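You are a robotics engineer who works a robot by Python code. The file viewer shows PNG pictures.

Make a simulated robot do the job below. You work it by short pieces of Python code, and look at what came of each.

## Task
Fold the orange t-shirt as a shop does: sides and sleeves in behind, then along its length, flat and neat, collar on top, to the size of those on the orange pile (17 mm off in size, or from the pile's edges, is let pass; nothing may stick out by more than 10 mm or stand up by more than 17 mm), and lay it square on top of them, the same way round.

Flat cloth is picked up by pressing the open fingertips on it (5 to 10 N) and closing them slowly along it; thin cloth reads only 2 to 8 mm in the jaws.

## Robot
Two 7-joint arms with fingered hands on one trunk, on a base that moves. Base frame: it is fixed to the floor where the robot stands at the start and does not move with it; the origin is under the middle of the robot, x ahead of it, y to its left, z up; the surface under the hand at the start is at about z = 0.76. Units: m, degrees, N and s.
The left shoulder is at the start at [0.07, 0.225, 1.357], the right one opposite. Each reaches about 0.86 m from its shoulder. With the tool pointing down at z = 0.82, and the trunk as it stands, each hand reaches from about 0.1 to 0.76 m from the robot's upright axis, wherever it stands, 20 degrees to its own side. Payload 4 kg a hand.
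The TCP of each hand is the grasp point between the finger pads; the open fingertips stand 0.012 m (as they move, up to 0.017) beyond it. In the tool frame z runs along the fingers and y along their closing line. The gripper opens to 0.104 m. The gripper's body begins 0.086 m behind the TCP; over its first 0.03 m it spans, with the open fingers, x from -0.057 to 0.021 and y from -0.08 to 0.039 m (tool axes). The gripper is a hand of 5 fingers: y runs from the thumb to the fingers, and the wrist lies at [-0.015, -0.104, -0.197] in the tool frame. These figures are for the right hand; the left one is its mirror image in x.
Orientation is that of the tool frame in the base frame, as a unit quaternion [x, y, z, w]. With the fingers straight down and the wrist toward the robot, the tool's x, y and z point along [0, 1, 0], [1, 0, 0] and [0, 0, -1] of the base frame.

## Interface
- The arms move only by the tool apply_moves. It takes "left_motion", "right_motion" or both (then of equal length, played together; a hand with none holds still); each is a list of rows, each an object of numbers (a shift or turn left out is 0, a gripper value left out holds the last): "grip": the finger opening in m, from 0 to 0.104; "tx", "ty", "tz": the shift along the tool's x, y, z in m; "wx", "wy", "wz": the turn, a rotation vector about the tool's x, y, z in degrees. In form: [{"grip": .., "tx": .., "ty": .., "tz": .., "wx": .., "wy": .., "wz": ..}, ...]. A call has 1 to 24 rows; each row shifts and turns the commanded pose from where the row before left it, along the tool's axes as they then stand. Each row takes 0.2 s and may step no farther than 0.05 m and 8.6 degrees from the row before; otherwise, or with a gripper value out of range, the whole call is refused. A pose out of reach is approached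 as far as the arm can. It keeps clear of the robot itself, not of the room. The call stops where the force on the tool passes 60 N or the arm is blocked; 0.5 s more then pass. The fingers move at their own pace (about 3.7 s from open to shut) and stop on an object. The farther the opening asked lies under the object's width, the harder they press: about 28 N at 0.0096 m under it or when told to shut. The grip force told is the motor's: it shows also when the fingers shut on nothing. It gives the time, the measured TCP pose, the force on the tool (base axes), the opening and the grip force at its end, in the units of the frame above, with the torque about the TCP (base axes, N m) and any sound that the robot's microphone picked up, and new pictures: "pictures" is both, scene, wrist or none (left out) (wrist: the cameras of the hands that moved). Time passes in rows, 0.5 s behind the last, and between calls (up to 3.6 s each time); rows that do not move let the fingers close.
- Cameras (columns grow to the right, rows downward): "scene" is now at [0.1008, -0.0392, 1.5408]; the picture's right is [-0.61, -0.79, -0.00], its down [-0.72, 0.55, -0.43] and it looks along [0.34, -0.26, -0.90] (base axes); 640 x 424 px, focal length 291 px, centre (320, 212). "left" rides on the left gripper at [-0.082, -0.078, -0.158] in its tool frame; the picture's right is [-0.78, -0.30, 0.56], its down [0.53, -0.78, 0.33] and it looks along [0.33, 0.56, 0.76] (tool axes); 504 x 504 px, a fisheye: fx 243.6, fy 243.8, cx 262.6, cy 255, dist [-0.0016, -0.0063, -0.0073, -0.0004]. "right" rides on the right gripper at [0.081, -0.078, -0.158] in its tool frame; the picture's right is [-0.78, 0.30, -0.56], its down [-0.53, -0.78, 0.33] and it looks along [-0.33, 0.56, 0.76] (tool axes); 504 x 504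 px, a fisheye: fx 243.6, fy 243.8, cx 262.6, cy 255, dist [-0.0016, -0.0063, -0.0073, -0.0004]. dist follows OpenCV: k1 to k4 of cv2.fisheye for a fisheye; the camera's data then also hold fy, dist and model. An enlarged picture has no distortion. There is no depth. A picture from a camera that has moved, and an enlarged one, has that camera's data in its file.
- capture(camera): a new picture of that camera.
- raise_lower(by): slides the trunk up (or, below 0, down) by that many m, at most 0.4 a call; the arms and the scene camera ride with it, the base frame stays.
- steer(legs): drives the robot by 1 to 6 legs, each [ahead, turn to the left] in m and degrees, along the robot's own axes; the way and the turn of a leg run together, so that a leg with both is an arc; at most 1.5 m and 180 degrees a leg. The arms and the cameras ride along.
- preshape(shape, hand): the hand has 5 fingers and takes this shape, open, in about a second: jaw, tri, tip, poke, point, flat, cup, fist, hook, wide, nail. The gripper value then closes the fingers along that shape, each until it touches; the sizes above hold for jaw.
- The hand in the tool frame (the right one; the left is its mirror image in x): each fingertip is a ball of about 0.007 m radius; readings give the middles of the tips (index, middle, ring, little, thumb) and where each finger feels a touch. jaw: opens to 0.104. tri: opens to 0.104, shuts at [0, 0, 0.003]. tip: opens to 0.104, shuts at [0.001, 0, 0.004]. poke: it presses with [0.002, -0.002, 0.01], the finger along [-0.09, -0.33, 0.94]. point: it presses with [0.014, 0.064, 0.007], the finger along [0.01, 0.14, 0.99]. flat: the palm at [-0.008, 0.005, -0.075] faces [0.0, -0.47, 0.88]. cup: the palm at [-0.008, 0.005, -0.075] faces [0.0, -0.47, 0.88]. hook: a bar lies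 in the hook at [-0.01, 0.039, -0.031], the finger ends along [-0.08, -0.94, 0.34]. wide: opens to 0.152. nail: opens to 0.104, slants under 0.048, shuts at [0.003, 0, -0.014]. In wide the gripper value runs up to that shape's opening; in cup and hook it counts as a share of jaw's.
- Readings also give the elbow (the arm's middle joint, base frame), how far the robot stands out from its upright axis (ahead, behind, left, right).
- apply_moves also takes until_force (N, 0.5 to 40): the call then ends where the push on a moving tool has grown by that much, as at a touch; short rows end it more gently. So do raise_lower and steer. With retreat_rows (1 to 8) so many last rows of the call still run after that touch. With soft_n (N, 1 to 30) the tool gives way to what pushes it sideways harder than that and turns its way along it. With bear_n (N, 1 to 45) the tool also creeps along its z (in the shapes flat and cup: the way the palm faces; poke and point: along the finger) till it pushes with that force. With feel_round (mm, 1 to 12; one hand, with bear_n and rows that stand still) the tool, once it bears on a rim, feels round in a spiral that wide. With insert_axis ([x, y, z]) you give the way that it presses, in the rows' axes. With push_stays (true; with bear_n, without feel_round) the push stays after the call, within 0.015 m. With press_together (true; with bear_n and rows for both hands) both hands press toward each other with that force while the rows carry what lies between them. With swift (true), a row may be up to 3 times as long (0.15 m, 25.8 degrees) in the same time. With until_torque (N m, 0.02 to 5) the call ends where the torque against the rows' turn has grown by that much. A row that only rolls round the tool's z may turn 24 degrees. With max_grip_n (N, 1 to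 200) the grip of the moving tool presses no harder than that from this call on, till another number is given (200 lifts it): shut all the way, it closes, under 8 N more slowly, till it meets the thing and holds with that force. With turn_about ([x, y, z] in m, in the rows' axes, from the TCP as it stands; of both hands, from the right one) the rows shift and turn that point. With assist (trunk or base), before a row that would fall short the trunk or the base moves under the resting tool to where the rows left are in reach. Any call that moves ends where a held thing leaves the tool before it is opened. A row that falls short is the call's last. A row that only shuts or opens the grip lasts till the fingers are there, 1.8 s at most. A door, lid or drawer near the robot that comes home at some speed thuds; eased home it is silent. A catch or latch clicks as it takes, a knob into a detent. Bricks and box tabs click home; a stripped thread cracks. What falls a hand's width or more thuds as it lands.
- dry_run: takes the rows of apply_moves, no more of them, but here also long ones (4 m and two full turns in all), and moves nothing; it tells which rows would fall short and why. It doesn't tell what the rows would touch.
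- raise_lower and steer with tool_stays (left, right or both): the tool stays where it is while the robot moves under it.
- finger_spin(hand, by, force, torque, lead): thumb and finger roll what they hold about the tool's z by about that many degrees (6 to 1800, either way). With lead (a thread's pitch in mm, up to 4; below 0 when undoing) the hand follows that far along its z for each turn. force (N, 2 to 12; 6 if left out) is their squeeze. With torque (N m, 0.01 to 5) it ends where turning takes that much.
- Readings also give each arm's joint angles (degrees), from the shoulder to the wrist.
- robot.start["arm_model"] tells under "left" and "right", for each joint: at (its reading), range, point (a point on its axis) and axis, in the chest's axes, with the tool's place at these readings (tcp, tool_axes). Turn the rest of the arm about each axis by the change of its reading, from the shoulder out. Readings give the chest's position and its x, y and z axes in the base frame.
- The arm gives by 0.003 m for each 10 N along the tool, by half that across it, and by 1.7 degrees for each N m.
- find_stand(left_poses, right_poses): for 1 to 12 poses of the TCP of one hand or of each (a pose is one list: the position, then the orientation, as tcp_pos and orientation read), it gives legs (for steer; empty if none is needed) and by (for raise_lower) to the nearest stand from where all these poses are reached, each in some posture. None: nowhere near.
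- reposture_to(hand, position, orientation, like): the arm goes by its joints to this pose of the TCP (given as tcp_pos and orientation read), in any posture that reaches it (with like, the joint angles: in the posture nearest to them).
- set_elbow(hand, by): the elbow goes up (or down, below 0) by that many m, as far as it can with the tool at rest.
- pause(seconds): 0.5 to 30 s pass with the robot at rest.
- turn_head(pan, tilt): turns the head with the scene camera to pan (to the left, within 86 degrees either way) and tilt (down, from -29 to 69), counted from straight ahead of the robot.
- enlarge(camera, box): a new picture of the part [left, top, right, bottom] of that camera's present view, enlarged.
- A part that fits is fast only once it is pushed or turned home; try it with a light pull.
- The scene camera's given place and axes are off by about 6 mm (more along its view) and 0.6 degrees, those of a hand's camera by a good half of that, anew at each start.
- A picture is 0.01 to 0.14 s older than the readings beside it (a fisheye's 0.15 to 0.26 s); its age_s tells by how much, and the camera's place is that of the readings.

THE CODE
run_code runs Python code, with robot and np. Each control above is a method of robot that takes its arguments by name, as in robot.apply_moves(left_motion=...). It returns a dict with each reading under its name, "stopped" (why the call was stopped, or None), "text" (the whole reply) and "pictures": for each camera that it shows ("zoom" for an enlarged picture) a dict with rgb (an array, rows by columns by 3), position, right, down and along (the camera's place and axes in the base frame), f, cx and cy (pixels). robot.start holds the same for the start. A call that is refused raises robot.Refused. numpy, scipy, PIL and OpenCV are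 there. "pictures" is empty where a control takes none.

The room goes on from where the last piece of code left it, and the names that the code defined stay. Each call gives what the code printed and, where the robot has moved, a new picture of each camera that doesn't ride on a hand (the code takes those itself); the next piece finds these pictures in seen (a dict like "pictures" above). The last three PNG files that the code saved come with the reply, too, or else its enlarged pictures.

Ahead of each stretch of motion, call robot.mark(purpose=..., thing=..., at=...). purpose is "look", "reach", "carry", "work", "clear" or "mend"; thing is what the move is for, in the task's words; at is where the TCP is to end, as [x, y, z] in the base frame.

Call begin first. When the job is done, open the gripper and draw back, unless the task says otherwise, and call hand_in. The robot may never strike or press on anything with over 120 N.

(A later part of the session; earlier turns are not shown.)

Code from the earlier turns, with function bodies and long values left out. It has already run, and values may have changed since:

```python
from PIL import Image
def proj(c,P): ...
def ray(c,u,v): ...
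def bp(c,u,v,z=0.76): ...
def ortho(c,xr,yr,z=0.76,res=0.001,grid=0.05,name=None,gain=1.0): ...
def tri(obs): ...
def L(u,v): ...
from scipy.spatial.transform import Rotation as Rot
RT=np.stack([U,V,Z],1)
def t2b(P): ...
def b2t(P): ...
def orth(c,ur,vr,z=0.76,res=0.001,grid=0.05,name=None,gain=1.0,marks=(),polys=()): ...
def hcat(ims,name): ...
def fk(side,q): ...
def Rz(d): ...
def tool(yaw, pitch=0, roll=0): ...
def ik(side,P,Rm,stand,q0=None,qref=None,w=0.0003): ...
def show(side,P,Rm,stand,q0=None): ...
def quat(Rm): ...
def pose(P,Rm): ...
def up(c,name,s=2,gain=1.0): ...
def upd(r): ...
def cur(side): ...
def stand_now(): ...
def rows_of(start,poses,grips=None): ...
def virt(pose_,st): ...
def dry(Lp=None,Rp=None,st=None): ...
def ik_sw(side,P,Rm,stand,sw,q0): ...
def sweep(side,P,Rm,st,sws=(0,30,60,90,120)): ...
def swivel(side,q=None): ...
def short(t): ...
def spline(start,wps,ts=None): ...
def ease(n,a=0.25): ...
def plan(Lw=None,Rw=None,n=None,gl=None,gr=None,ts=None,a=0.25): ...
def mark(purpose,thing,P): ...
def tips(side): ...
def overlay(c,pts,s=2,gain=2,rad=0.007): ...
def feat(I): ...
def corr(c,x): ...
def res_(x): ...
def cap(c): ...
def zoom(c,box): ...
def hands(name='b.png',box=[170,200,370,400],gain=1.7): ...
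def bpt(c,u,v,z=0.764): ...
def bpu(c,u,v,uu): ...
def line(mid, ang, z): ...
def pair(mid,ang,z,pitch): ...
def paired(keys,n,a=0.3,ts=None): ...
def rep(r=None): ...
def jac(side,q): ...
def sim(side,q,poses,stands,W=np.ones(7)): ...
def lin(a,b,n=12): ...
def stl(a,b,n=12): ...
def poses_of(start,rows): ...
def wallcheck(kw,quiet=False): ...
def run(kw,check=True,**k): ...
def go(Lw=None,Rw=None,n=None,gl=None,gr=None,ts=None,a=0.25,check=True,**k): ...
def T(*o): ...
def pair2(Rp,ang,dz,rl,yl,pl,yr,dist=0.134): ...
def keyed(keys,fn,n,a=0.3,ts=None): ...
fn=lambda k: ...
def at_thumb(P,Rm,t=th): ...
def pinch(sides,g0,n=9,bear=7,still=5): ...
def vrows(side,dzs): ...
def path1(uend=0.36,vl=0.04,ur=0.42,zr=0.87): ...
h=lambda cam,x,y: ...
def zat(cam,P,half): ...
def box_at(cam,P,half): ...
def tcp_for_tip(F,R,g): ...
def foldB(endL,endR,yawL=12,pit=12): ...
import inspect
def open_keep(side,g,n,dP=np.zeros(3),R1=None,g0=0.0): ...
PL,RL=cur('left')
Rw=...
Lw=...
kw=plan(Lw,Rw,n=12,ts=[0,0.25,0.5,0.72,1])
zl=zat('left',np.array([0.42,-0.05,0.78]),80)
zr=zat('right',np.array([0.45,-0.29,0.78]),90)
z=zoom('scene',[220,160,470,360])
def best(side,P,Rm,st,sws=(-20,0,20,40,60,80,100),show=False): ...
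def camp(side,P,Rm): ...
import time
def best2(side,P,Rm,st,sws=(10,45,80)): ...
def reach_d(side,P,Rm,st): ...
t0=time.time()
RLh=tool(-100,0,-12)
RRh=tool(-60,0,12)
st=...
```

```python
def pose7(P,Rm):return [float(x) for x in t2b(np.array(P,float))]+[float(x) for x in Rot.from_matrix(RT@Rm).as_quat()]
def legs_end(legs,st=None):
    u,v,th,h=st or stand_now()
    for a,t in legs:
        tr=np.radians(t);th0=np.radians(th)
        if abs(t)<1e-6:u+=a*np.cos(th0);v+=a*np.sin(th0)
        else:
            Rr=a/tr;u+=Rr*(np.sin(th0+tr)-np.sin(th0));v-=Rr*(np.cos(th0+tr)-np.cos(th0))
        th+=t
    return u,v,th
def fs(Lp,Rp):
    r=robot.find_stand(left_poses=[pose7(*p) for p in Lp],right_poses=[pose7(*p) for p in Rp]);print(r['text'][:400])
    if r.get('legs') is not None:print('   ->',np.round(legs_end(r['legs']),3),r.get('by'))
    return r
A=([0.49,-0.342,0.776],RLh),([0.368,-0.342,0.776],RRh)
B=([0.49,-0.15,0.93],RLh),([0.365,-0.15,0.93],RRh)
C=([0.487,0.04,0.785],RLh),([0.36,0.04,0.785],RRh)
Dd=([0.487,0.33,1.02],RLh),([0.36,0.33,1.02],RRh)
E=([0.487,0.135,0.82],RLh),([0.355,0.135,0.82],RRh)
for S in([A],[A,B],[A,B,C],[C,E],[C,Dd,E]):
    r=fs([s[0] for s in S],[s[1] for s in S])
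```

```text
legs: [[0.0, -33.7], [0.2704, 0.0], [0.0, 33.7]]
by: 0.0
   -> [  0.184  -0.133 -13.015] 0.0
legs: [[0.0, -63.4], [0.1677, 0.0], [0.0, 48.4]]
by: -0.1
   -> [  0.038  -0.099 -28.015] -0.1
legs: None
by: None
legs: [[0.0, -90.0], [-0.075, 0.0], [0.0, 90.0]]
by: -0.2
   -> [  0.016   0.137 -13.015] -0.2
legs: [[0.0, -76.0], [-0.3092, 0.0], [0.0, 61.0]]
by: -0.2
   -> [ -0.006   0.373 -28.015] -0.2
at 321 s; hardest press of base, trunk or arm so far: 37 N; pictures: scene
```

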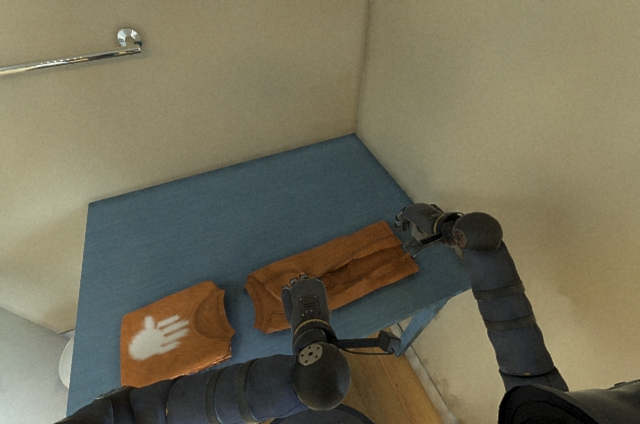

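```python
def chest(P,st):return Rz(st[2]).T@(np.array(P)-np.array([st[0],st[1],st[3]]))
def show(side,P,Rm,st,sws=(0,20,40,60,80)):
    q=np.array([20,20,0,80,0,-70,0.]);sg=1 if side=='left' else -1
    W=np.array(P)+Rm@np.array([0.015*sg,-0.104,-0.197])
    print(side,np.round(P,3),st,'d %.3f'%reach_d(side,P,Rm,st),'wrist',np.round(W,2),'in chest',np.round(chest(W,st),2))
    for sw in sws:
        q,e,el,m=ik_sw(side,P,Rm,st,sw,q);print('    ',sw,np.round(q),'e %.3f'%e,np.round(el,2),np.round(chest(el,st),2),'m %.0f'%m)
RLh=tool(-100,3,-10);RRh=tool(-80,3,10)
s0=(0,0.064,-13,1.22);s1=(0,0.064,-47,1.22);s2=(0,0.064,-5,1.22)
show('right',[0.357,-0.33,0.83],RRh,s0)
show('right',[0.357,-0.35,0.776],RRh,s1)
show('left',[0.502,-0.35,0.776],RLh,s1)
show('right',[0.357,-0.2,0.92],RRh,s1)
show('right',[0.357,-0.2,0.92],RRh,s2)
show('left',[0.502,-0.2,0.92],RLh,s2)
show('right',[0.357,0.02,0.79],RRh,s2)
show('left',[0.502,0.02,0.79],RLh,s2)
print(swivel('left'),swivel('right'))
```

```text
right [ 0.357 -0.33   0.83 ] (0, 0.064, -13, 1.22) d 0.344 wrist [ 0.29 -0.23  1.02] in chest [ 0.35 -0.22 -0.2 ]
     0 [ -5.   0.  -2. 122. -33. -92.  63.] e 0.000 [ 0.01 -0.17  0.89] [ 0.06 -0.23 -0.33] m 22
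     20 [  -3.   17.  -12.  122.  -23. -100.   79.] e 0.000 [ 0.   -0.26  0.9 ] [ 0.08 -0.32 -0.32] m 15
     40 [   3.   33.  -26.  122.  -10. -105.   96.] e 0.000 [ 0.01 -0.35  0.94] [ 0.11 -0.4  -0.28] m 10
     60 [  16.   47.  -44.  122.    4. -106.  115.] e 0.000 [ 0.04 -0.41  1.  ] [ 0.15 -0.46 -0.22] m 9
     80 [  40.   56.  -74.  122.   17. -103.  133.] e 0.000 [ 0.09 -0.46  1.07] [ 0.2  -0.49 -0.15] m 12
right [ 0.357 -0.35   0.776] (0, 0.064, -47, 1.22) d 0.493 wrist [ 0.29 -0.25  0.96] in chest [ 0.42 -0.   -0.26]
     0 [ 14.  -9. -31.  87. -33. -78.  68.] e 0.000 [-0.01 -0.17  0.91] [ 0.17 -0.16 -0.31] m 14
     20 [ 22.   2. -46.  87. -20. -84.  81.] e 0.000 [-0.02 -0.24  0.92] [ 0.21 -0.22 -0.3 ] m 25
     40 [ 33.  10. -62.  87.  -7. -88.  95.] e 0.000 [-0.02 -0.3   0.95] [ 0.26 -0.26 -0.27] m 27
     60 [ 46.  14. -79.  87.   7. -88. 109.] e 0.000 [-0.   -0.35  1.  ] [ 0.31 -0.29 -0.22] m 27
     80 [ 60.  14. -98.  87.  20. -85. 123.] e 0.000 [ 0.03 -0.39  1.05] [ 0.35 -0.29 -0.17] m 30
left [ 0.502 -0.35   0.776] (0, 0.064, -47, 1.22) d 0.604 wrist [ 0.57 -0.25  0.96] in chest [ 0.62  0.21 -0.26]
     0 [ 42.  -1.  -1.  46.  38. -72. -55.] e 0.000 [ 0.37 -0.01  0.99] [ 0.31  0.22 -0.23] m 22
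     20 [ 44.   6. -20.  46.  54. -66. -49.] e 0.000 [0.4  0.01 0.99] [ 0.31  0.25 -0.23] m 29
     40 [ 47.  13. -39.  46.  70. -59. -44.] e 0.000 [0.43 0.02 1.01] [ 0.32  0.29 -0.21] m 36
     60 [ 53.  18. -59.  46.  88. -51. -43.] e 0.000 [0.45 0.03 1.04] [ 0.33  0.31 -0.18] m 41
     80 [ 61.  20. -80.  46. 107. -43. -44.] e 0.000 [0.47 0.03 1.07] [ 0.35  0.32 -0.15] m 43
right [ 0.357 -0.2    0.92 ] (0, 0.064, -47, 1.22) d 0.424 wrist [ 0.29 -0.1   1.11] in chest [ 0.31  0.1  -0.11]
     0 [-165. -161.  129.  104.  138.  109. -112.] e 0.000 [ 0.04 -0.12  0.93] [ 0.16 -0.1  -0.29] m -138
     20 [-152. -170.  120.  104.  156.  118.  -97.] e 0.000 [ 0.05 -0.21  0.94] [ 0.23 -0.15 -0.28] m -147
     40 [-138. -176.  109.  104.  177.  122.  -79.] e 0.000 [ 0.07 -0.28  0.98] [ 0.29 -0.18 -0.24] m -153
     60 [-123. -179.   96.  104. -162.  120.  -60.] e 0.000 [ 0.09 -0.33  1.04] [ 0.35 -0.2  -0.18] m -156
     80 [-108. -179.   84.  104. -143.  112.  -44.] e 0.000 [ 0.11 -0.35  1.12] [ 0.38 -0.2  -0.1 ] m -156
right [ 0.357 -0.2    0.92 ] (0, 0.064, -5, 1.22) d 0.274 wrist [ 0.29 -0.1   1.11] in chest [ 0.3  -0.13 -0.11]
     0 [   1.   -0.  -21.  137.  -49. -121.   67.] e 0.000 [ 0.07 -0.16  0.89] [ 0.09 -0.22 -0.33] m -6
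     20 [   9.   16.  -31.  137.  -32. -133.   85.] e 0.000 [ 0.11 -0.25  0.91] [ 0.14 -0.31 -0.31] m -18
     40 [  21.   30.  -45.  137.   -7. -140.  111.] e 0.000 [ 0.15 -0.33  0.95] [ 0.19 -0.38 -0.27] m -25
     60 [  39.   41.  -64.  137.   21. -138.  140.] e 0.000 [ 0.2  -0.38  1.02] [ 0.24 -0.43 -0.2 ] m -23
     80 [  63.   45.  -89.  137.   42. -127.  162.] e 0.000 [ 0.25 -0.4   1.11] [ 0.29 -0.44 -0.11] m -12
left [ 0.502 -0.2    0.92 ] (0, 0.064, -5, 1.22) d 0.622 wrist [ 0.57 -0.1   1.11] in chest [ 0.58 -0.11 -0.11]
     0 [ 58. -29. -17.  35.  39. -85. -58.] e 0.000 [0.33 0.1  1.09] [ 0.32  0.06 -0.13] m -6
     20 [ 61. -24. -35.  35.  58. -81. -54.] e 0.000 [0.34 0.12 1.09] [ 0.34  0.08 -0.13] m -1
     40 [ 65. -20. -52.  35.  76. -75. -51.] e 0.000 [0.36 0.13 1.1 ] [ 0.35  0.1  -0.12] m 3
     60 [ 70. -17. -70.  35.  95. -69. -51.] e 0.000 [0.37 0.14 1.12] [ 0.36  0.11 -0.1 ] m 6
     80 [ 76. -16. -87.  35. 115. -63. -52.] e 0.000 [0.38 0.15 1.15] [ 0.37  0.12 -0.07] m 7
right [0.357 0.02  0.79 ] (0, 0.064, -5, 1.22) d 0.448 wrist [0.29 0.12 0.98] in chest [ 0.28  0.08 -0.24]
     0 [   6.   -8.  -55.   99.  -43. -122.  115.] e 0.000 [ 0.1  -0.11  0.9 ] [ 0.11 -0.16 -0.32] m -7
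     20 [  18.   -1.  -68.   99.  -21. -130.  131.] e 0.000 [ 0.16 -0.15  0.91] [ 0.18 -0.2  -0.31] m -15
     40 [  33.    3.  -82.   99.    6. -132.  151.] e 0.000 [ 0.23 -0.18  0.94] [ 0.25 -0.22 -0.28] m -17
     60 [  47.    3.  -96.   99.   31. -128.  171.] e 0.000 [ 0.29 -0.19  0.99] [ 0.31 -0.22 -0.23] m -13
     80 [  61.   -0. -110.   99.   51. -117. -175.] e 0.000 [ 0.34 -0.17  1.06] [ 0.36 -0.21 -0.16] m -3
left [0.502 0.02  0.79 ] (0, 0.064, -5, 1.22) d 0.562 wrist [0.57 0.12 0.98] in chest [ 0.56  0.11 -0.24]
     0 [ 32.  -7. -11.  65.  41. -98. -73.] e 0.000 [0.28 0.22 0.95] [ 0.26  0.18 -0.27] m 16
     20 [ 36.   3. -28.  65.  59. -90. -66.] e 0.000 [0.3  0.27 0.96] [ 0.28  0.23 -0.26] m 25
     40 [ 42.  11. -46.  65.  75. -80. -61.] e 0.000 [0.32 0.31 0.99] [ 0.3   0.27 -0.23] m 34
     60 [ 51.  17. -65.  65.  91. -69. -60.] e 0.000 [0.35 0.34 1.02] [ 0.32  0.3  -0.2 ] m 40
     80 [ 61.  19. -86.  65. 109. -58. -62.] e 0.000 [0.38 0.35 1.07] [ 0.35  0.32 -0.15] m 42
30.630799009959546 24.684430175427575
at 321 s; hardest press of base, trunk or arm so far: 37 N; pictures: none, as the robot has not moved
```

```python
def show(side,P,Rm,st,sws=(10,35,60)):
    sg=1 if side=='left' else -1
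    W=np.array(P)+Rm@np.array([0.015*sg,-0.104,-0.197])
    print(side,np.round(P,3),np.round(st,2),'d %.3f'%reach_d(side,P,Rm,st),'wrist',np.round(W,2),'in chest',np.round(chest(W,st),2))
    for sw in sws:
        res=[ik_sw(side,P,Rm,st,sw,np.array(q0,float)) for q0 in([20,20,0,80,0,-70,0],[25,5,-55,85,-10*-sg,-90,-80*sg])]
        q,e,el,m=max(res,key=lambda x:x[3]-1000*x[1]);print('    ',sw,np.round(q),'e %.3f'%e,np.round(el,2),np.round(chest(el,st),2),'m %.0f'%m)
s1=(0,0.064,-58,1.22)
s2=legs_end([[-0.2,23]],s1)+(1.22,);print(s2)
show('right',[0.357,-0.35,0.776],RRh,s1)
show('left',[0.502,-0.35,0.776],RLh,s1)
show('right',[0.357,-0.26,0.89],RRh,s1)
show('right',[0.357,-0.2,0.92],RRh,s1)
show('right',[0.357,-0.2,0.92],RRh,s2)
show('left',[0.502,-0.2,0.92],RLh,s2)
show('right',[0.357,0.02,0.79],RRh,s2)
show('left',[0.502,0.02,0.79],RLh,s2)
```

```text
(np.float64(-0.13674841480694594), np.float64(0.20810276168723654), -35, 1.22)
right [ 0.357 -0.35   0.776] [  0.     0.06 -58.     1.22] d 0.529 wrist [ 0.29 -0.25  0.96] in chest [ 0.42  0.08 -0.26]
     10 [ 23. -11. -46.  76. -26. -77.  74.] e 0.000 [-0.01 -0.19  0.93] [ 0.21 -0.15 -0.29] m 12
     35 [ 35.  -3. -65.  76.  -9. -82.  89.] e 0.000 [-0.02 -0.26  0.96] [ 0.27 -0.19 -0.26] m 20
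     60 [ 49.   1. -85.  76.   8. -82. 105.] e 0.000 [-0.01 -0.32  1.01] [ 0.32 -0.21 -0.21] m 24
left [ 0.502 -0.35   0.776] [  0.     0.06 -58.     1.22] d 0.567 wrist [ 0.57 -0.25  0.96] in chest [ 0.57  0.32 -0.26]
     10 [ 31.  11.   1.  63.  45. -75. -48.] e 0.000 [ 0.38 -0.    0.95] [ 0.26  0.29 -0.27] m 34
     35 [ 34.  23. -22.  63.  63. -64. -39.] e 0.000 [0.43 0.03 0.98] [ 0.26  0.35 -0.24] m 46
     60 [ 42.  34. -47.  63.  82. -51. -34.] e 0.000 [0.48 0.05 1.02] [ 0.27  0.4  -0.2 ] m 57
right [ 0.357 -0.26   0.89 ] [  0.     0.06 -58.     1.22] d 0.468 wrist [ 0.29 -0.16  1.08] in chest [ 0.34  0.13 -0.14]
     10 [  23.  -17.  -55.   94.  -28. -101.   72.] e 0.000 [ 0.01 -0.17  0.94] [ 0.2  -0.11 -0.28] m 6
     35 [  39.   -8.  -69.   94.   -7. -107.   90.] e 0.000 [ 0.01 -0.26  0.97] [ 0.28 -0.16 -0.25] m 8
     60 [  56.   -4.  -85.   94.   15. -105.  110.] e 0.000 [ 0.03 -0.32  1.04] [ 0.34 -0.18 -0.18] m 10
right [ 0.357 -0.2    0.92 ] [  0.     0.06 -58.     1.22] d 0.458 wrist [ 0.29 -0.1   1.11] in chest [ 0.29  0.16 -0.11]
     10 [  22.  -21.  -61.   96.  -31. -109.   74.] e 0.000 [ 0.03 -0.15  0.95] [ 0.19 -0.09 -0.27] m 2
     35 [  40.  -14.  -73.   96.   -8. -116.   94.] e 0.000 [ 0.04 -0.24  0.98] [ 0.28 -0.12 -0.24] m -1
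     60 [  58.  -11.  -87.   96.   18. -114.  115.] e 0.000 [ 0.06 -0.3   1.05] [ 0.34 -0.14 -0.17] m 1
right [ 0.357 -0.2    0.92 ] [ -0.14   0.21 -35.     1.22] d 0.517 wrist [ 0.29 -0.1   1.11] in chest [ 0.52 -0.01 -0.11]
     10 [ 38. -10. -28.  80. -26. -97.  70.] e 0.000 [ 0.01 -0.08  0.98] [ 0.28 -0.16 -0.24] m 13
     35 [  48.    2.  -47.   80.   -5. -101.   86.] e 0.000 [ 0.   -0.16  1.01] [ 0.32 -0.22 -0.21] m 14
     60 [ 61.  11. -68.  80.  17. -99. 102.] e 0.000 [ 0.01 -0.22  1.07] [ 0.36 -0.27 -0.15] m 16
left [ 0.502 -0.2    0.92 ] [ -0.14   0.21 -35.     1.22] d 0.697 wrist [ 0.57 -0.1   1.11] in chest [ 0.75  0.16 -0.11]
     10 [  80.   -2. -100.    9.  140.  -54.  -65.] e 0.011 [0.3  0.14 1.16] [ 0.39  0.19 -0.06] m 7
     35 [  82.   -3. -126.    9.  167.  -53.  -67.] e 0.011 [0.3  0.14 1.16] [ 0.39  0.19 -0.06] m -3
     60 [ 77.  -4. -26.   4.  69. -60. -69.] e 0.014 [0.3  0.14 1.17] [ 0.39  0.19 -0.05] m 2
right [0.357 0.02  0.79 ] [ -0.14   0.21 -35.     1.22] d 0.572 wrist [0.29 0.12 0.98] in chest [ 0.4   0.18 -0.24]
     10 [ 28. -23. -52.  61. -32. -94. 101.] e 0.000 [-0.    0.02  0.96] [ 0.22 -0.08 -0.26] m -0
     35 [ 40. -17. -70.  61.  -9. -98. 113.] e 0.000 [ 0.02 -0.04  0.99] [ 0.27 -0.11 -0.23] m 6
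     60 [ 52. -15. -88.  61.  14. -98. 126.] e 0.000 [ 0.05 -0.07  1.03] [ 0.32 -0.12 -0.19] m 8
left [0.502 0.02  0.79 ] [ -0.14   0.21 -35.     1.22] d 0.619 wrist [0.57 0.12 0.98] in chest [ 0.63  0.34 -0.24]
     10 [ 48.  12.  -2.  38.  50. -84. -74.] e 0.000 [0.29 0.26 1.02] [ 0.32  0.29 -0.2 ] m 31
     35 [ 50.  19. -26.  38.  73. -77. -70.] e 0.000 [0.31 0.29 1.03] [ 0.32  0.32 -0.19] m 36
     60 [ 55.  25. -52.  38.  97. -68. -69.] e 0.000 [0.33 0.31 1.05] [ 0.33  0.35 -0.17] m 36
at 321 s; hardest press of base, trunk or arm so far: 37 N; pictures: none, as the robot has not moved
```

```python
for h in(1.22,1.28):
    s1=(0,0.064,-50,h);s2=(0,0.064,-20,h)
    print('=====',h)
    show('right',[0.357,-0.35,0.776],tool(-80,3,10),s1,(20,45))
    show('left',[0.502,-0.35,0.776],tool(-98,3,-10),s1,(20,45))
    for s in(s1,s2):
        show('right',[0.357,-0.2,0.89],tool(-60,0,12),s,(20,45))
        show('left',[0.502,-0.2,0.89],tool(-92,5,-3),s,(20,45))
    show('right',[0.357,0.01,0.79],tool(-48,0,12),s2,(20,45))
    show('left',[0.502,0.01,0.79],tool(-88,8,0),s2,(20,45))
```

```text
===== 1.22
right [ 0.357 -0.35   0.776] [  0.     0.06 -50.     1.22] d 0.503 wrist [ 0.29 -0.25  0.96] in chest [ 0.42  0.02 -0.26]
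     20 [ 24.  -1. -48.  84. -20. -83.  81.] e 0.000 [-0.02 -0.23  0.92] [ 0.22 -0.21 -0.3 ] m 22
     45 [ 38.   8. -68.  84.  -3. -87.  98.] e 0.000 [-0.02 -0.31  0.96] [ 0.28 -0.25 -0.26] m 28
left [ 0.502 -0.35   0.776] [  0.     0.06 -50.     1.22] d 0.590 wrist [ 0.57 -0.24  0.96] in chest [ 0.6   0.24 -0.26]
     20 [ 39.   9. -17.  54.  52. -67. -44.] e 0.000 [0.4  0.02 0.98] [ 0.29  0.27 -0.24] m 32
     45 [ 45.  19. -41.  54.  72. -56. -38.] e 0.000 [0.44 0.04 1.01] [ 0.3   0.32 -0.21] m 42
right [ 0.357 -0.2    0.89 ] [  0.     0.06 -50.     1.22] d 0.409 wrist [ 0.26 -0.14  1.08] in chest [ 0.32  0.07 -0.14]
     20 [  25.   -4.  -59.  108.  -12. -101.   70.] e 0.000 [-0.   -0.22  0.93] [ 0.22 -0.18 -0.29] m 14
     45 [  43.    4.  -74.  108.    6. -102.   91.] e 0.000 [ 0.02 -0.31  0.98] [ 0.3  -0.23 -0.24] m 13
left [ 0.502 -0.2    0.89 ] [  0.     0.06 -50.     1.22] d 0.418 wrist [ 0.53 -0.08  1.08] in chest [ 0.45  0.31 -0.14]
     20 [ 17.  20.   0. 106.  47. -87. -28.] e 0.000 [0.37 0.14 0.93] [ 0.18  0.34 -0.29] m 28
     45 [ 20.  39. -17. 106.  59. -71. -16.] e 0.000 [0.44 0.2  0.98] [ 0.18  0.43 -0.24] m 38
right [ 0.357 -0.2    0.89 ] [  0.     0.06 -20.     1.22] d 0.305 wrist [ 0.26 -0.14  1.08] in chest [ 0.31 -0.1  -0.14]
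     20 [  10.   15.  -38.  131.  -18. -111.   75.] e 0.000 [ 0.03 -0.26  0.91] [ 0.14 -0.3  -0.31] m 4
     45 [  27.   30.  -56.  131.    1. -114.   99.] e 0.000 [ 0.07 -0.36  0.96] [ 0.22 -0.37 -0.26] m 1
left [ 0.502 -0.2    0.89 ] [  0.     0.06 -20.     1.22] d 0.531 wrist [ 0.53 -0.08  1.08] in chest [ 0.55  0.05 -0.14]
     20 [ 41.  -2. -32.  75.  48. -79. -35.] e 0.000 [0.35 0.15 0.98] [ 0.3   0.21 -0.24] m 21
     45 [ 51.   9. -53.  75.  64. -65. -26.] e 0.000 [0.4  0.2  1.02] [ 0.33  0.26 -0.2 ] m 32
right [0.357 0.01  0.79 ] [  0.     0.06 -20.     1.22] d 0.416 wrist [0.25 0.05 0.98] in chest [ 0.24  0.07 -0.24]
     20 [  16.    3.  -73.  106.  -23. -104.   99.] e 0.000 [ 0.08 -0.2   0.9 ] [ 0.17 -0.22 -0.32] m 11
     45 [  35.    6.  -91.  106.   -3. -109.  119.] e 0.000 [ 0.16 -0.25  0.95] [ 0.26 -0.24 -0.27] m 6
left [0.502 0.01  0.79 ] [  0.     0.06 -20.     1.22] d 0.460 wrist [0.51 0.14 0.97] in chest [ 0.46  0.25 -0.25]
     20 [ 12.  15. -11.  96.  54. -78. -55.] e 0.000 [0.25 0.3  0.91] [ 0.16  0.31 -0.31] m 37
     45 [ 19.  32. -31.  96.  67. -61. -45.] e 0.000 [0.3  0.37 0.95] [ 0.18  0.39 -0.27] m 48
===== 1.28
right [ 0.357 -0.35   0.776] [  0.     0.06 -50.     1.28] d 0.536 wrist [ 0.29 -0.25  0.96] in chest [ 0.42  0.02 -0.32]
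     20 [ 23.  -1. -49.  74. -22. -74.  86.] e 0.000 [-0.02 -0.23  0.98] [ 0.21 -0.2  -0.3 ] m 22
     45 [ 35.   6. -70.  74.  -6. -78. 101.] e 0.000 [-0.01 -0.29  1.01] [ 0.27 -0.24 -0.27] m 29
left [ 0.502 -0.35   0.776] [  0.     0.06 -50.     1.28] d 0.619 wrist [ 0.57 -0.24  0.96] in chest [ 0.6   0.24 -0.32]
     20 [ 42.   7. -18.  38.  57. -58. -55.] e 0.000 [ 0.39 -0.    1.05] [ 0.3   0.26 -0.23] m 30
     45 [ 46.  14. -43.  38.  78. -50. -51.] e 0.000 [0.42 0.01 1.06] [ 0.31  0.29 -0.22] m 36
right [ 0.357 -0.2    0.89 ] [  0.     0.06 -50.     1.28] d 0.433 wrist [ 0.26 -0.14  1.08] in chest [ 0.32  0.07 -0.2 ]
     20 [ 21.  -1. -61. 102. -14. -92.  73.] e 0.000 [-0.03 -0.22  0.98] [ 0.2 -0.2 -0.3] m 22
     45 [ 39.   5. -78. 102.   2. -94.  93.] e 0.000 [-0.   -0.3   1.03] [ 0.28 -0.24 -0.25] m 21
left [ 0.502 -0.2    0.89 ] [  0.     0.06 -50.     1.28] d 0.442 wrist [ 0.53 -0.08  1.08] in chest [ 0.45  0.31 -0.2 ]
     20 [ 13.  18.  -0. 100.  46. -79. -35.] e 0.000 [0.35 0.15 0.98] [ 0.16  0.33 -0.3 ] m 36
     45 [ 16.  36. -19. 100.  58. -64. -22.] e 0.000 [0.42 0.21 1.03] [ 0.16  0.42 -0.25] m 44
right [ 0.357 -0.2    0.89 ] [  0.     0.06 -20.     1.28] d 0.336 wrist [ 0.26 -0.14  1.08] in chest [ 0.31 -0.1  -0.2 ]
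     20 [  4.  17. -39. 124. -19. -99.  80.] e 0.000 [-0.   -0.26  0.96] [ 0.11 -0.31 -0.32] m 16
     45 [  22.   31.  -59.  124.   -4. -104.  102.] e 0.000 [ 0.05 -0.36  1.01] [ 0.19 -0.38 -0.27] m 11
left [ 0.502 -0.2    0.89 ] [  0.     0.06 -20.     1.28] d 0.550 wrist [ 0.53 -0.08  1.08] in chest [ 0.55  0.05 -0.2 ]
     20 [ 38.  -2. -33.  69.  48. -71. -41.] e 0.000 [0.34 0.16 1.03] [ 0.29  0.2  -0.25] m 21
     45 [ 47.   8. -55.  69.  65. -59. -32.] e 0.000 [0.39 0.2  1.07] [ 0.32  0.26 -0.21] m 31
right [0.357 0.01  0.79 ] [  0.     0.06 -20.     1.28] d 0.453 wrist [0.25 0.05 0.98] in chest [ 0.24  0.07 -0.3 ]
     20 [ 14.   4. -75.  97. -24. -95. 104.] e 0.000 [ 0.07 -0.2   0.96] [ 0.16 -0.23 -0.32] m 20
     45 [  32.    6.  -94.   97.   -5. -100.  123.] e 0.000 [ 0.15 -0.24  1.  ] [ 0.25 -0.24 -0.28] m 15
left [0.502 0.01  0.79 ] [  0.     0.06 -20.     1.28] d 0.495 wrist [0.51 0.14 0.97] in chest [ 0.46  0.25 -0.31]
     20 [ 11.  14. -12.  86.  55. -71. -63.] e 0.000 [0.24 0.29 0.97] [ 0.15  0.3  -0.31] m 37
     45 [ 17.  29. -33.  86.  68. -55. -54.] e 0.000 [0.29 0.36 1.  ] [ 0.17  0.38 -0.28] m 52
at 321 s; hardest press of base, trunk or arm so far: 37 N; pictures: none, as the robot has not moved
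```

```python
mark('reach','hem corners of the orange t-shirt',np.array([0.357,-0.345,0.83]))
r=robot.raise_lower(by=0.045);rep(r)
Lw=[(np.array([0.46,-0.06,0.865]),tool(-85,6,-4))]
Rw=[(np.array([0.357,-0.345,0.83]),tool(-80,3,10))]
kw=plan(Lw,Rw,n=14,gl=0.042,gr=0.042)
print(robot.dry_run(**kw)['text'][:300]);print(wallcheck(kw))
```

```text
t 321.9 stopped: None stand [ -0.001   0.064 -13.015   1.264]
  l [ 0.3334 -0.057   0.9056] yaw -12.0 tilt 16.2 w 0.0302 gf 0.0 F [2.1 1.2 0.1] elb [0.257 0.274 0.964] q [  24.   10.  -83.  122.  -29. -106.   74.]
  r [ 0.4039 -0.325   0.8973] yaw -5.0 tilt 7.9 w 0.0286 gf 0.1 F [-0.9  0.1  0.6] elb [-0.009 -0.285  0.955] q [ -4.  20.   6. 120.  25. -72.  -2.]
  !! hardest press of base, trunk or arm so far: 37 N
every row is in reach
left fingertips at the last pose, as now bent (base frame): [[0.4, -0.233, 0.864], [0.417, -0.237, 0.863], [0.433, -0.242, 0.865], [0.448, -0.246, 0.877], [0.418, -0.191, 0.86]]
right fingertips at the last pose, as now bent (base frame): [[0.221, -0.469, 0.829], [0.204, -0.466
  pred elbow min v -0.283 z 0.935, wrist min v -0.327 [ -4. -17.  14. 116. -39. -72.  50.]
True
at 322 s; hardest press of base, trunk or arm so far: 37 N; pictures: scene
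```

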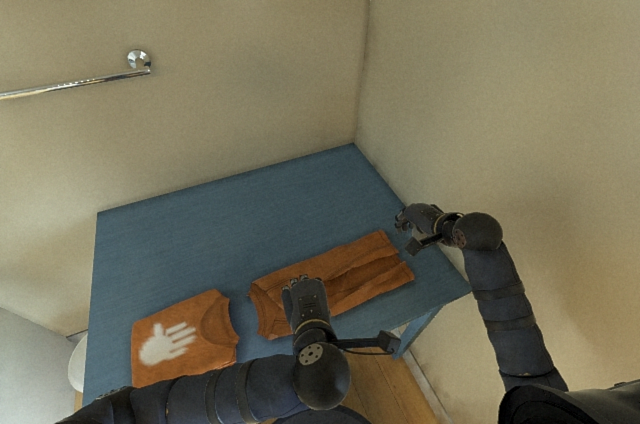

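```python
r=run(kw)
zl=zat('left',np.array([0.41,-0.05,0.78]),90);up(zl,'a.png',1.2,1.5)
c=cap('scene');up(c,'b.png',2)
z=zoom('scene',[215,170,465,360]);orth(z,(0.28,0.6),(-0.42,0.15),z=0.77,res=0.0006,name='c.png',gain=1.2)
print(swivel('left'),swivel('right'))
```

```text
pred elbow min v -0.283 z 0.935, wrist min v -0.327 [ -4. -17.  14. 116. -39. -72.  50.]
t 325.2 stopped: None stand [ -0.001   0.064 -13.01    1.265]
  l [ 0.4605 -0.0599  0.8652] yaw -85.0 tilt 7.1 w 0.0417 gf 0.1 F [0.1 1.3 1.1] elb [0.408 0.356 1.134] q [ 64.  31. -93.  94.  78. -34. -12.]
  r [ 0.3567 -0.3454  0.831 ] yaw -80.1 tilt 10.5 w 0.0398 gf 0.0 F [0.8 0.2 1.2] elb [-0.013 -0.234  0.942] q [ -6.  12.  -8. 116. -26. -89.  77.]
  !! hardest press of base, trunk or arm so far: 37 N
85.17342742526708 15.390113246833907
at 325 s; hardest press of base, trunk or arm so far: 37 N; pictures: scene, a.png, b.png, c.png
```

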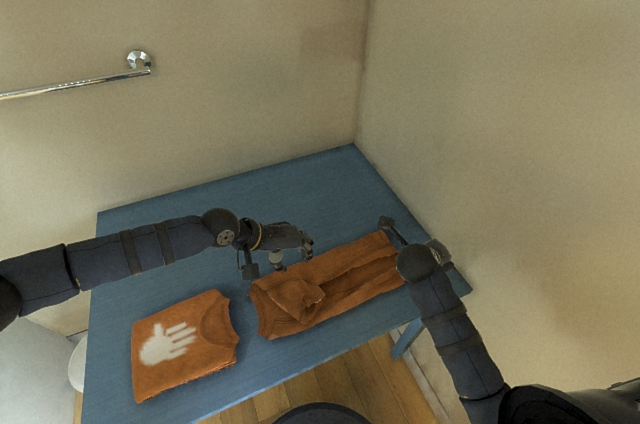

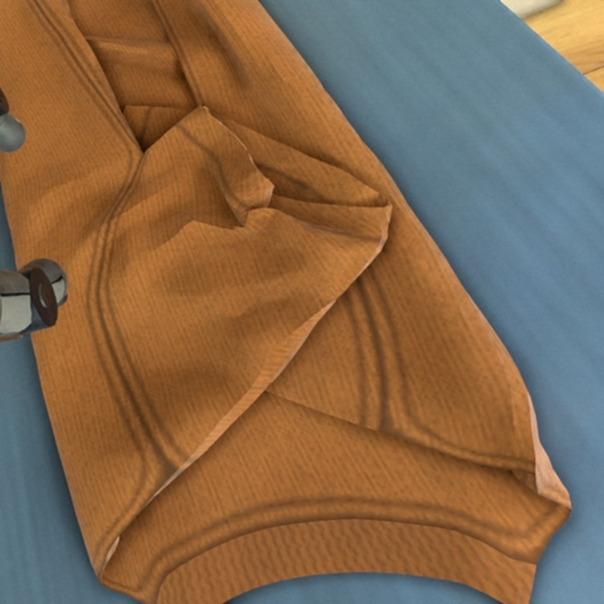

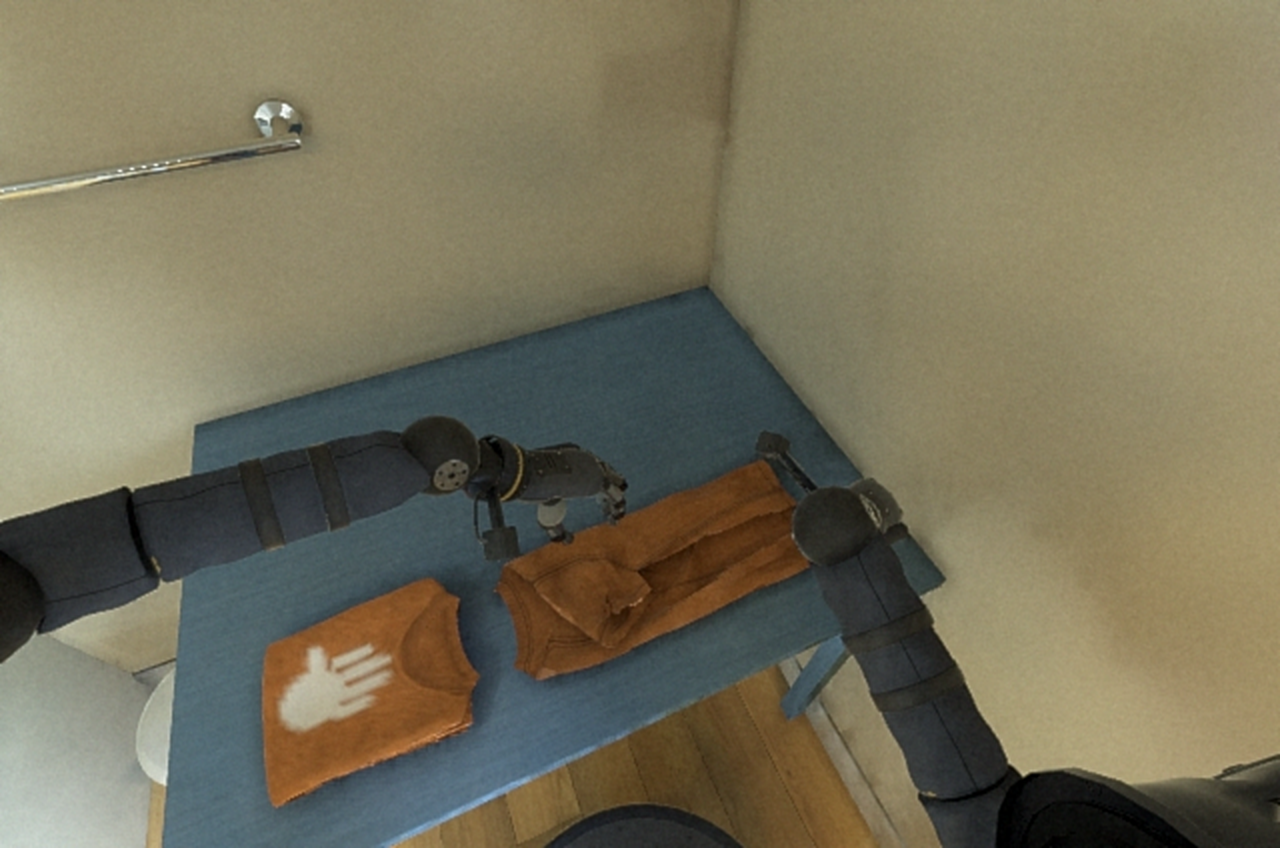

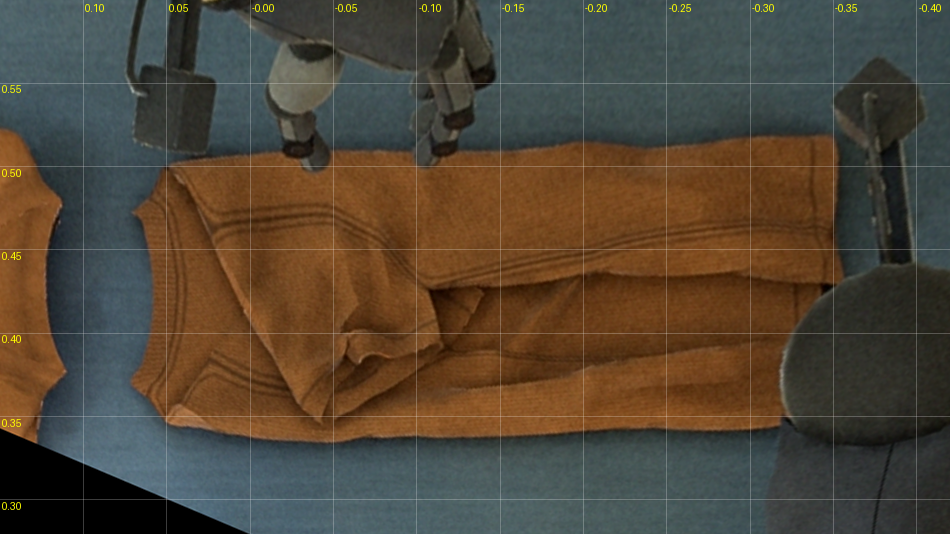

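```python
P0=np.array([0.39,-0.06,0.785])
zl=zat('left',P0,45);zs=zat('scene',P0,30)
print(zl['rgb'].shape,zs['rgb'].shape)
up(zl,'a.png',2,1.5);up(zs,'b.png',2,1.5)
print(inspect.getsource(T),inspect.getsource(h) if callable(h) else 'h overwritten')
```

```text
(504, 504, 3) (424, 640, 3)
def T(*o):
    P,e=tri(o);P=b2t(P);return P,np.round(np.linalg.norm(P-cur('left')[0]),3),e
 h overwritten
at 325 s; hardest press of base, trunk or arm so far: 37 N; pictures: a.png, b.png
```

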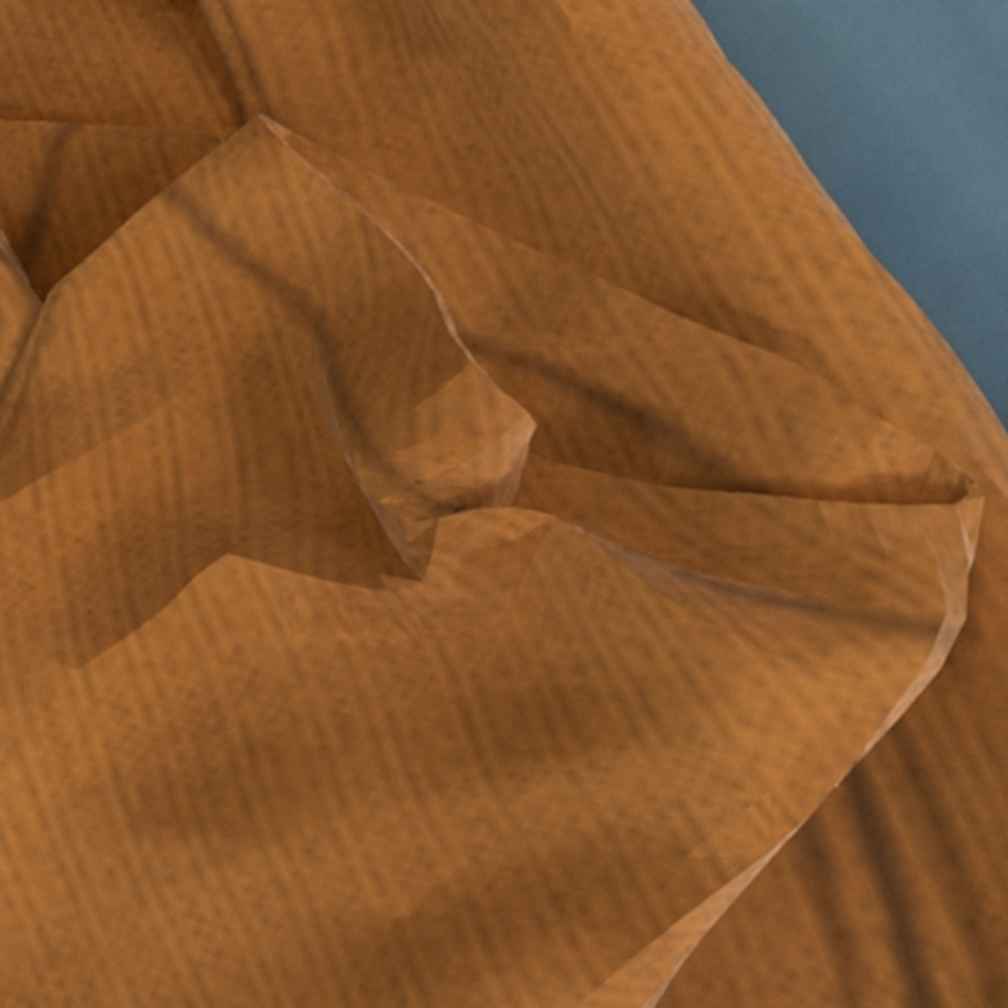

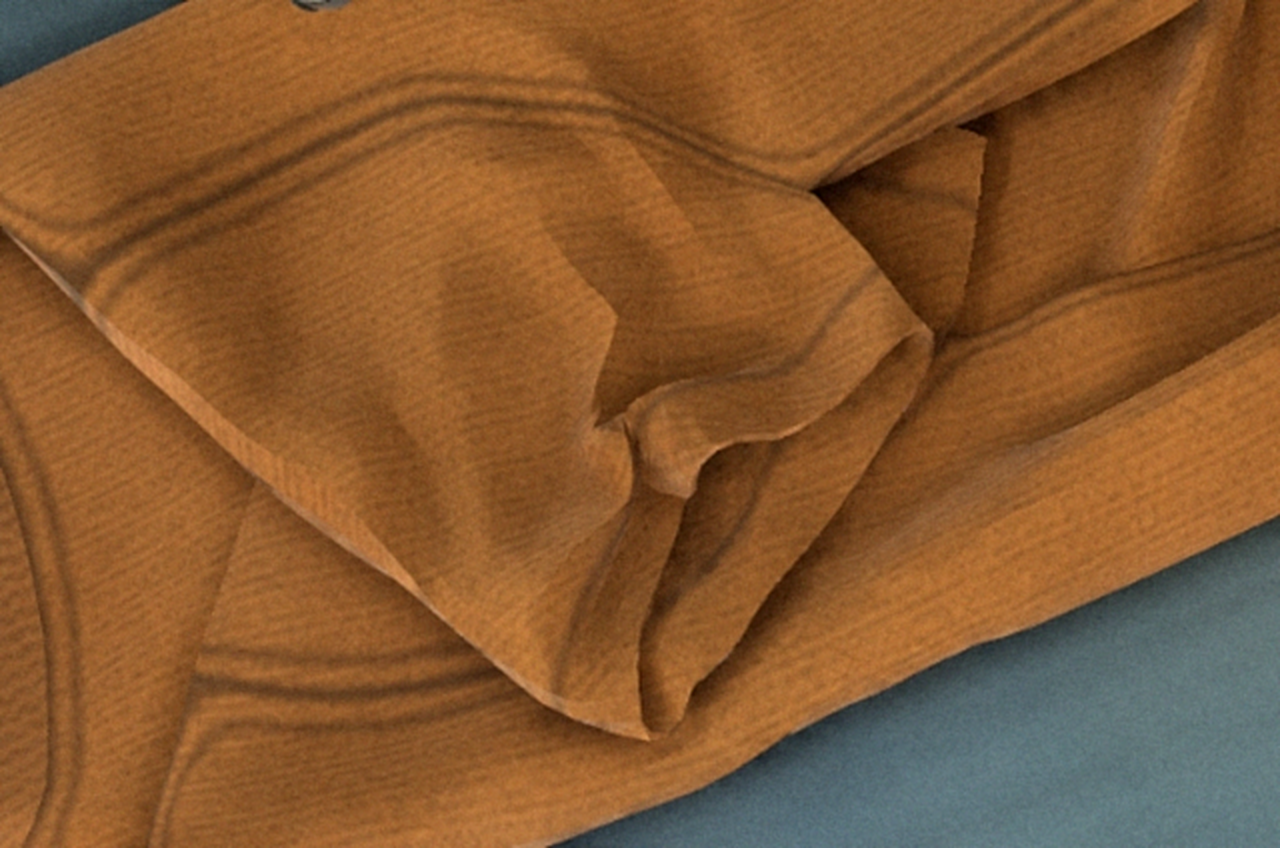

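```python
def h(c,x,y):return (c,x/2,y/2)
for nm,a,b in [('kink',(533,425),(688,496)),('cuff low',(263,116),(932,335)),('cuff top',(982,497),(648,740)),('ridge',(230,554),(616,318)),('armpit',(47,300),(815,192)),('dip',(423,578),(597,428))]:
    print(nm,T(h(zl,*a),h(zs,*b)))
```

```text
kink (array([ 0.379 , -0.0636,  0.776 ]), np.float64(0.121), [[-1.5, -1.0], [-0.5, 0.8]])
cuff low (array([ 0.3894, -0.1146,  0.7759]), np.float64(0.127), [[-0.7, -0.3], [-0.1, 0.4]])
cuff top (array([ 0.3445, -0.0421,  0.7706]), np.float64(0.151), [[-4.1, -3.3], [-1.8, 1.9]])
ridge (array([ 0.4161, -0.0643,  0.7712]), np.float64(0.104), [[-1.8, -1.1], [-0.5, 1.1]])
armpit (array([ 0.4255, -0.107 ,  0.7689]), np.float64(0.113), [[-2.0, -0.7], [-0.3, 1.4]])
dip (array([ 0.3974, -0.0533,  0.7731]), np.float64(0.112), [[-3.5, -2.5], [-1.3, 2.0]])
at 325 s; hardest press of base, trunk or arm so far: 37 N; pictures: none, as the robot has not moved
```

```python
mark('reach','hem corners of the orange t-shirt',np.array([0.502,-0.35,0.776]))
r=robot.steer(legs=[[0,-41]],tool_stays='both');rep(r)
print(swivel('left'),swivel('right'))
zr=zat('right',np.array([0.42,-0.33,0.77]),110);orth(zr,(0.30,0.56),(-0.42,-0.2),z=0.766,res=0.0004,grid=0.02,name='a.png',gain=1.6)
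up(cap('right'),'b.png',1.5,1.5)
```

```text
t 330.7 stopped: None stand [ -0.001   0.064 -43.824   1.265]
  l [ 0.4599 -0.0597  0.8655] yaw -85.1 tilt 7.5 w 0.0417 gf 0.1 F [1.1 0.2 1.1] elb [0.482 0.343 1.192] q [ 49.  74. -87. 118.  53. -21.  17.]
  r [ 0.3567 -0.3455  0.8306] yaw -80.3 tilt 10.4 w 0.0398 gf 0.1 F [-1.4 -1.2  0.3] elb [-0.009 -0.185  0.951] q [ 14.  -5. -32.  91. -31. -82.  70.]
  !! hardest press of base, trunk or arm so far: 37 N
  !! cut short: leg 1
102.32097609254112 3.964918126628834
at 331 s; hardest press of base, trunk or arm so far: 37 N; pictures: scene, a.png, b.png
```

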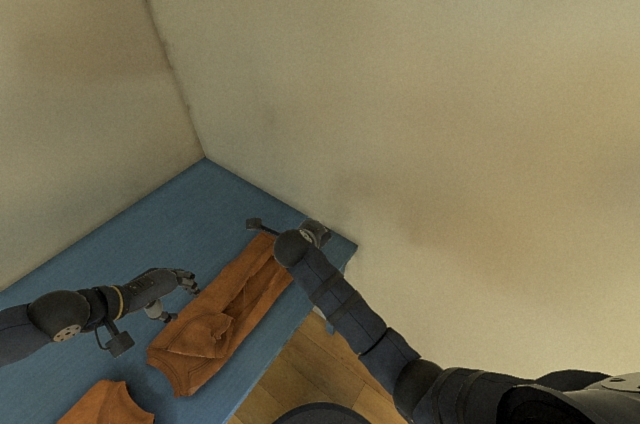

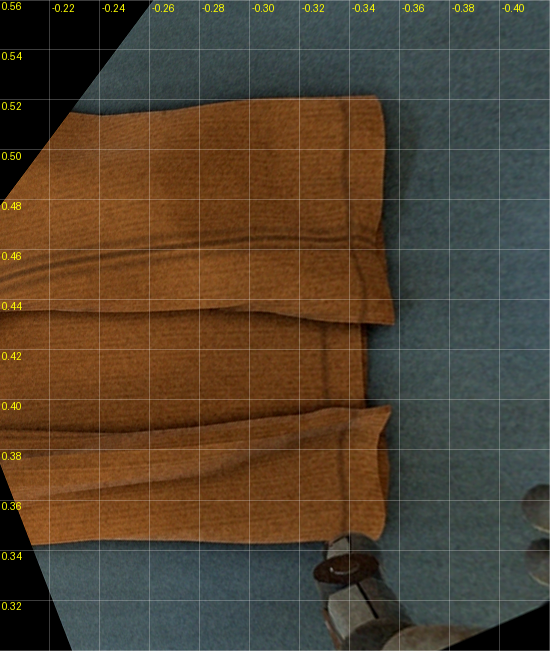

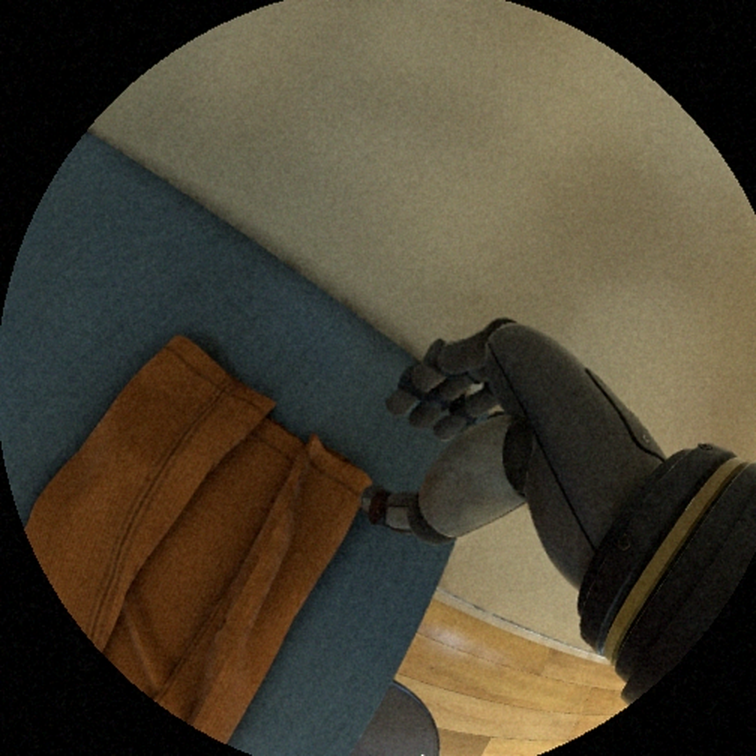

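```python
RLh=tool(-97,3,-10);RRh=tool(-81,3,10)
PLh=np.array([0.504,-0.352,0.776]);PRh=np.array([0.362,-0.352,0.776])
print(reach_d('left',PLh,RLh,stand_now()),np.linalg.norm(camp('left',PLh,RLh)-camp('right',PRh,RRh)))
Lw=[(np.array([0.50,-0.25,0.845]),tool(-95,4,-10)),(PLh+[0,0.006,0.03],RLh),(PLh,RLh)]
Rw=[(np.array([0.359,-0.348,0.82]),RRh),(PRh+[0,0,0.025],RRh),(PRh,RRh)]
kw=plan(Lw,Rw,n=16,gl=0.042,gr=0.042,ts=[0,0.5,0.82,1])
print(robot.dry_run(**kw)['text'][:900]);print(wallcheck(kw))
```

```text
0.6331194409959365 0.061554274908541054
every row is in reach
left fingertips at the last pose, as now bent (base frame): [[0.335, -0.524, 0.775], [0.35, -0.532, 0.772], [0.365, -0.541, 0.772], [0.38, -0.549, 0.782], [0.367, -0.476, 0.772]]
right fingertips at the last pose, as now bent (base frame): [[0.221, -0.483, 0.775], [0.205, -0.48, 0.772], [0.188, -0.477, 0.773], [0.171, -0.475, 0.782], [0.226, -0.426, 0.772]]
  pred elbow min v -0.187 z 0.951, wrist min v -0.247 [ 14.  -5. -32.  81. -32. -74.  76.]
True
at 331 s; hardest press of base, trunk or arm so far: 37 N; pictures: scene
```

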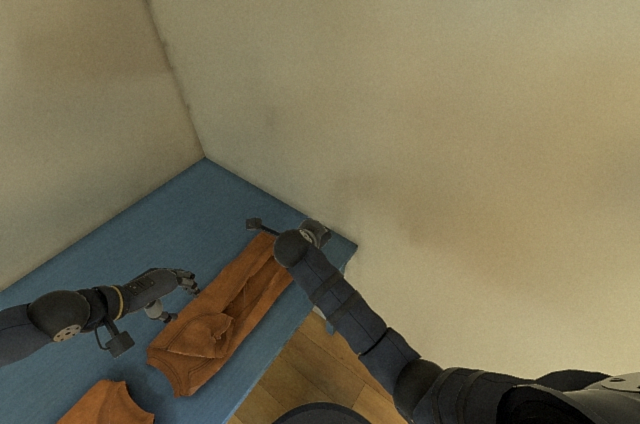

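```python
Lw=[(np.array([0.50,-0.25,0.85]),tool(-95,4,-10)),(PLh+[0,0,0.035],RLh)]
Rw=[(np.array([0.360,-0.349,0.82]),RRh),(PRh+[0,0,0.035],RRh)]
kw=plan(Lw,Rw,n=12,gl=0.042,gr=0.042,ts=[0,0.6,1])
r=run(kw)
zr=zat('right',np.array([0.42,-0.33,0.77]),110);orth(zr,(0.30,0.56),(-0.42,-0.2),z=0.766,res=0.0004,grid=0.02,name='a.png',gain=1.6,marks=[t[:2] for t in tips('left')+tips('right')])
I=Image.new('RGB',(1512,756));I.paste(up(cap('left'),None,1.5,1.3),(0,0));I.paste(up(cap('right'),None,1.5,1.3),(756,0));I.save('b.png')
print(np.round(tips('left'),3));print(np.round(tips('right'),3))
```

```text
pred elbow min v -0.187 z 0.951, wrist min v -0.247 [ 15.  -5. -32.  87. -31. -79.  73.]
t 333.6 stopped: None stand [ -0.      0.064 -43.817   1.265]
  l [ 0.5036 -0.352   0.8113] yaw -97.2 tilt 10.3 w 0.0417 gf 0.0 F [1.4 1.6 0.4] elb [0.452 0.021 1.109] q [ 61.  13. -79.  39. 106. -43. -45.]
  r [ 0.3623 -0.3518  0.8113] yaw -80.9 tilt 10.6 w 0.0398 gf 0.1 F [ 0.2 -0.2  2.2] elb [-0.013 -0.23   0.958] q [ 20.   2. -41.  87. -23. -83.  81.]
  !! hardest press of base, trunk or arm so far: 37 N
[[ 0.493 -0.378  0.81 ]
 [ 0.51  -0.382  0.807]
 [ 0.527 -0.384  0.807]
 [ 0.544 -0.387  0.817]
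 [ 0.506 -0.323  0.807]]
[[ 0.373 -0.378  0.81 ]
 [ 0.356 -0.381  0.807]
 [ 0.34  -0.385  0.807]
 [ 0.324 -0.388  0.816]
 [ 0.358 -0.324  0.806]]
at 334 s; hardest press of base, trunk or arm so far: 37 N; pictures: scene, a.png, b.png
```

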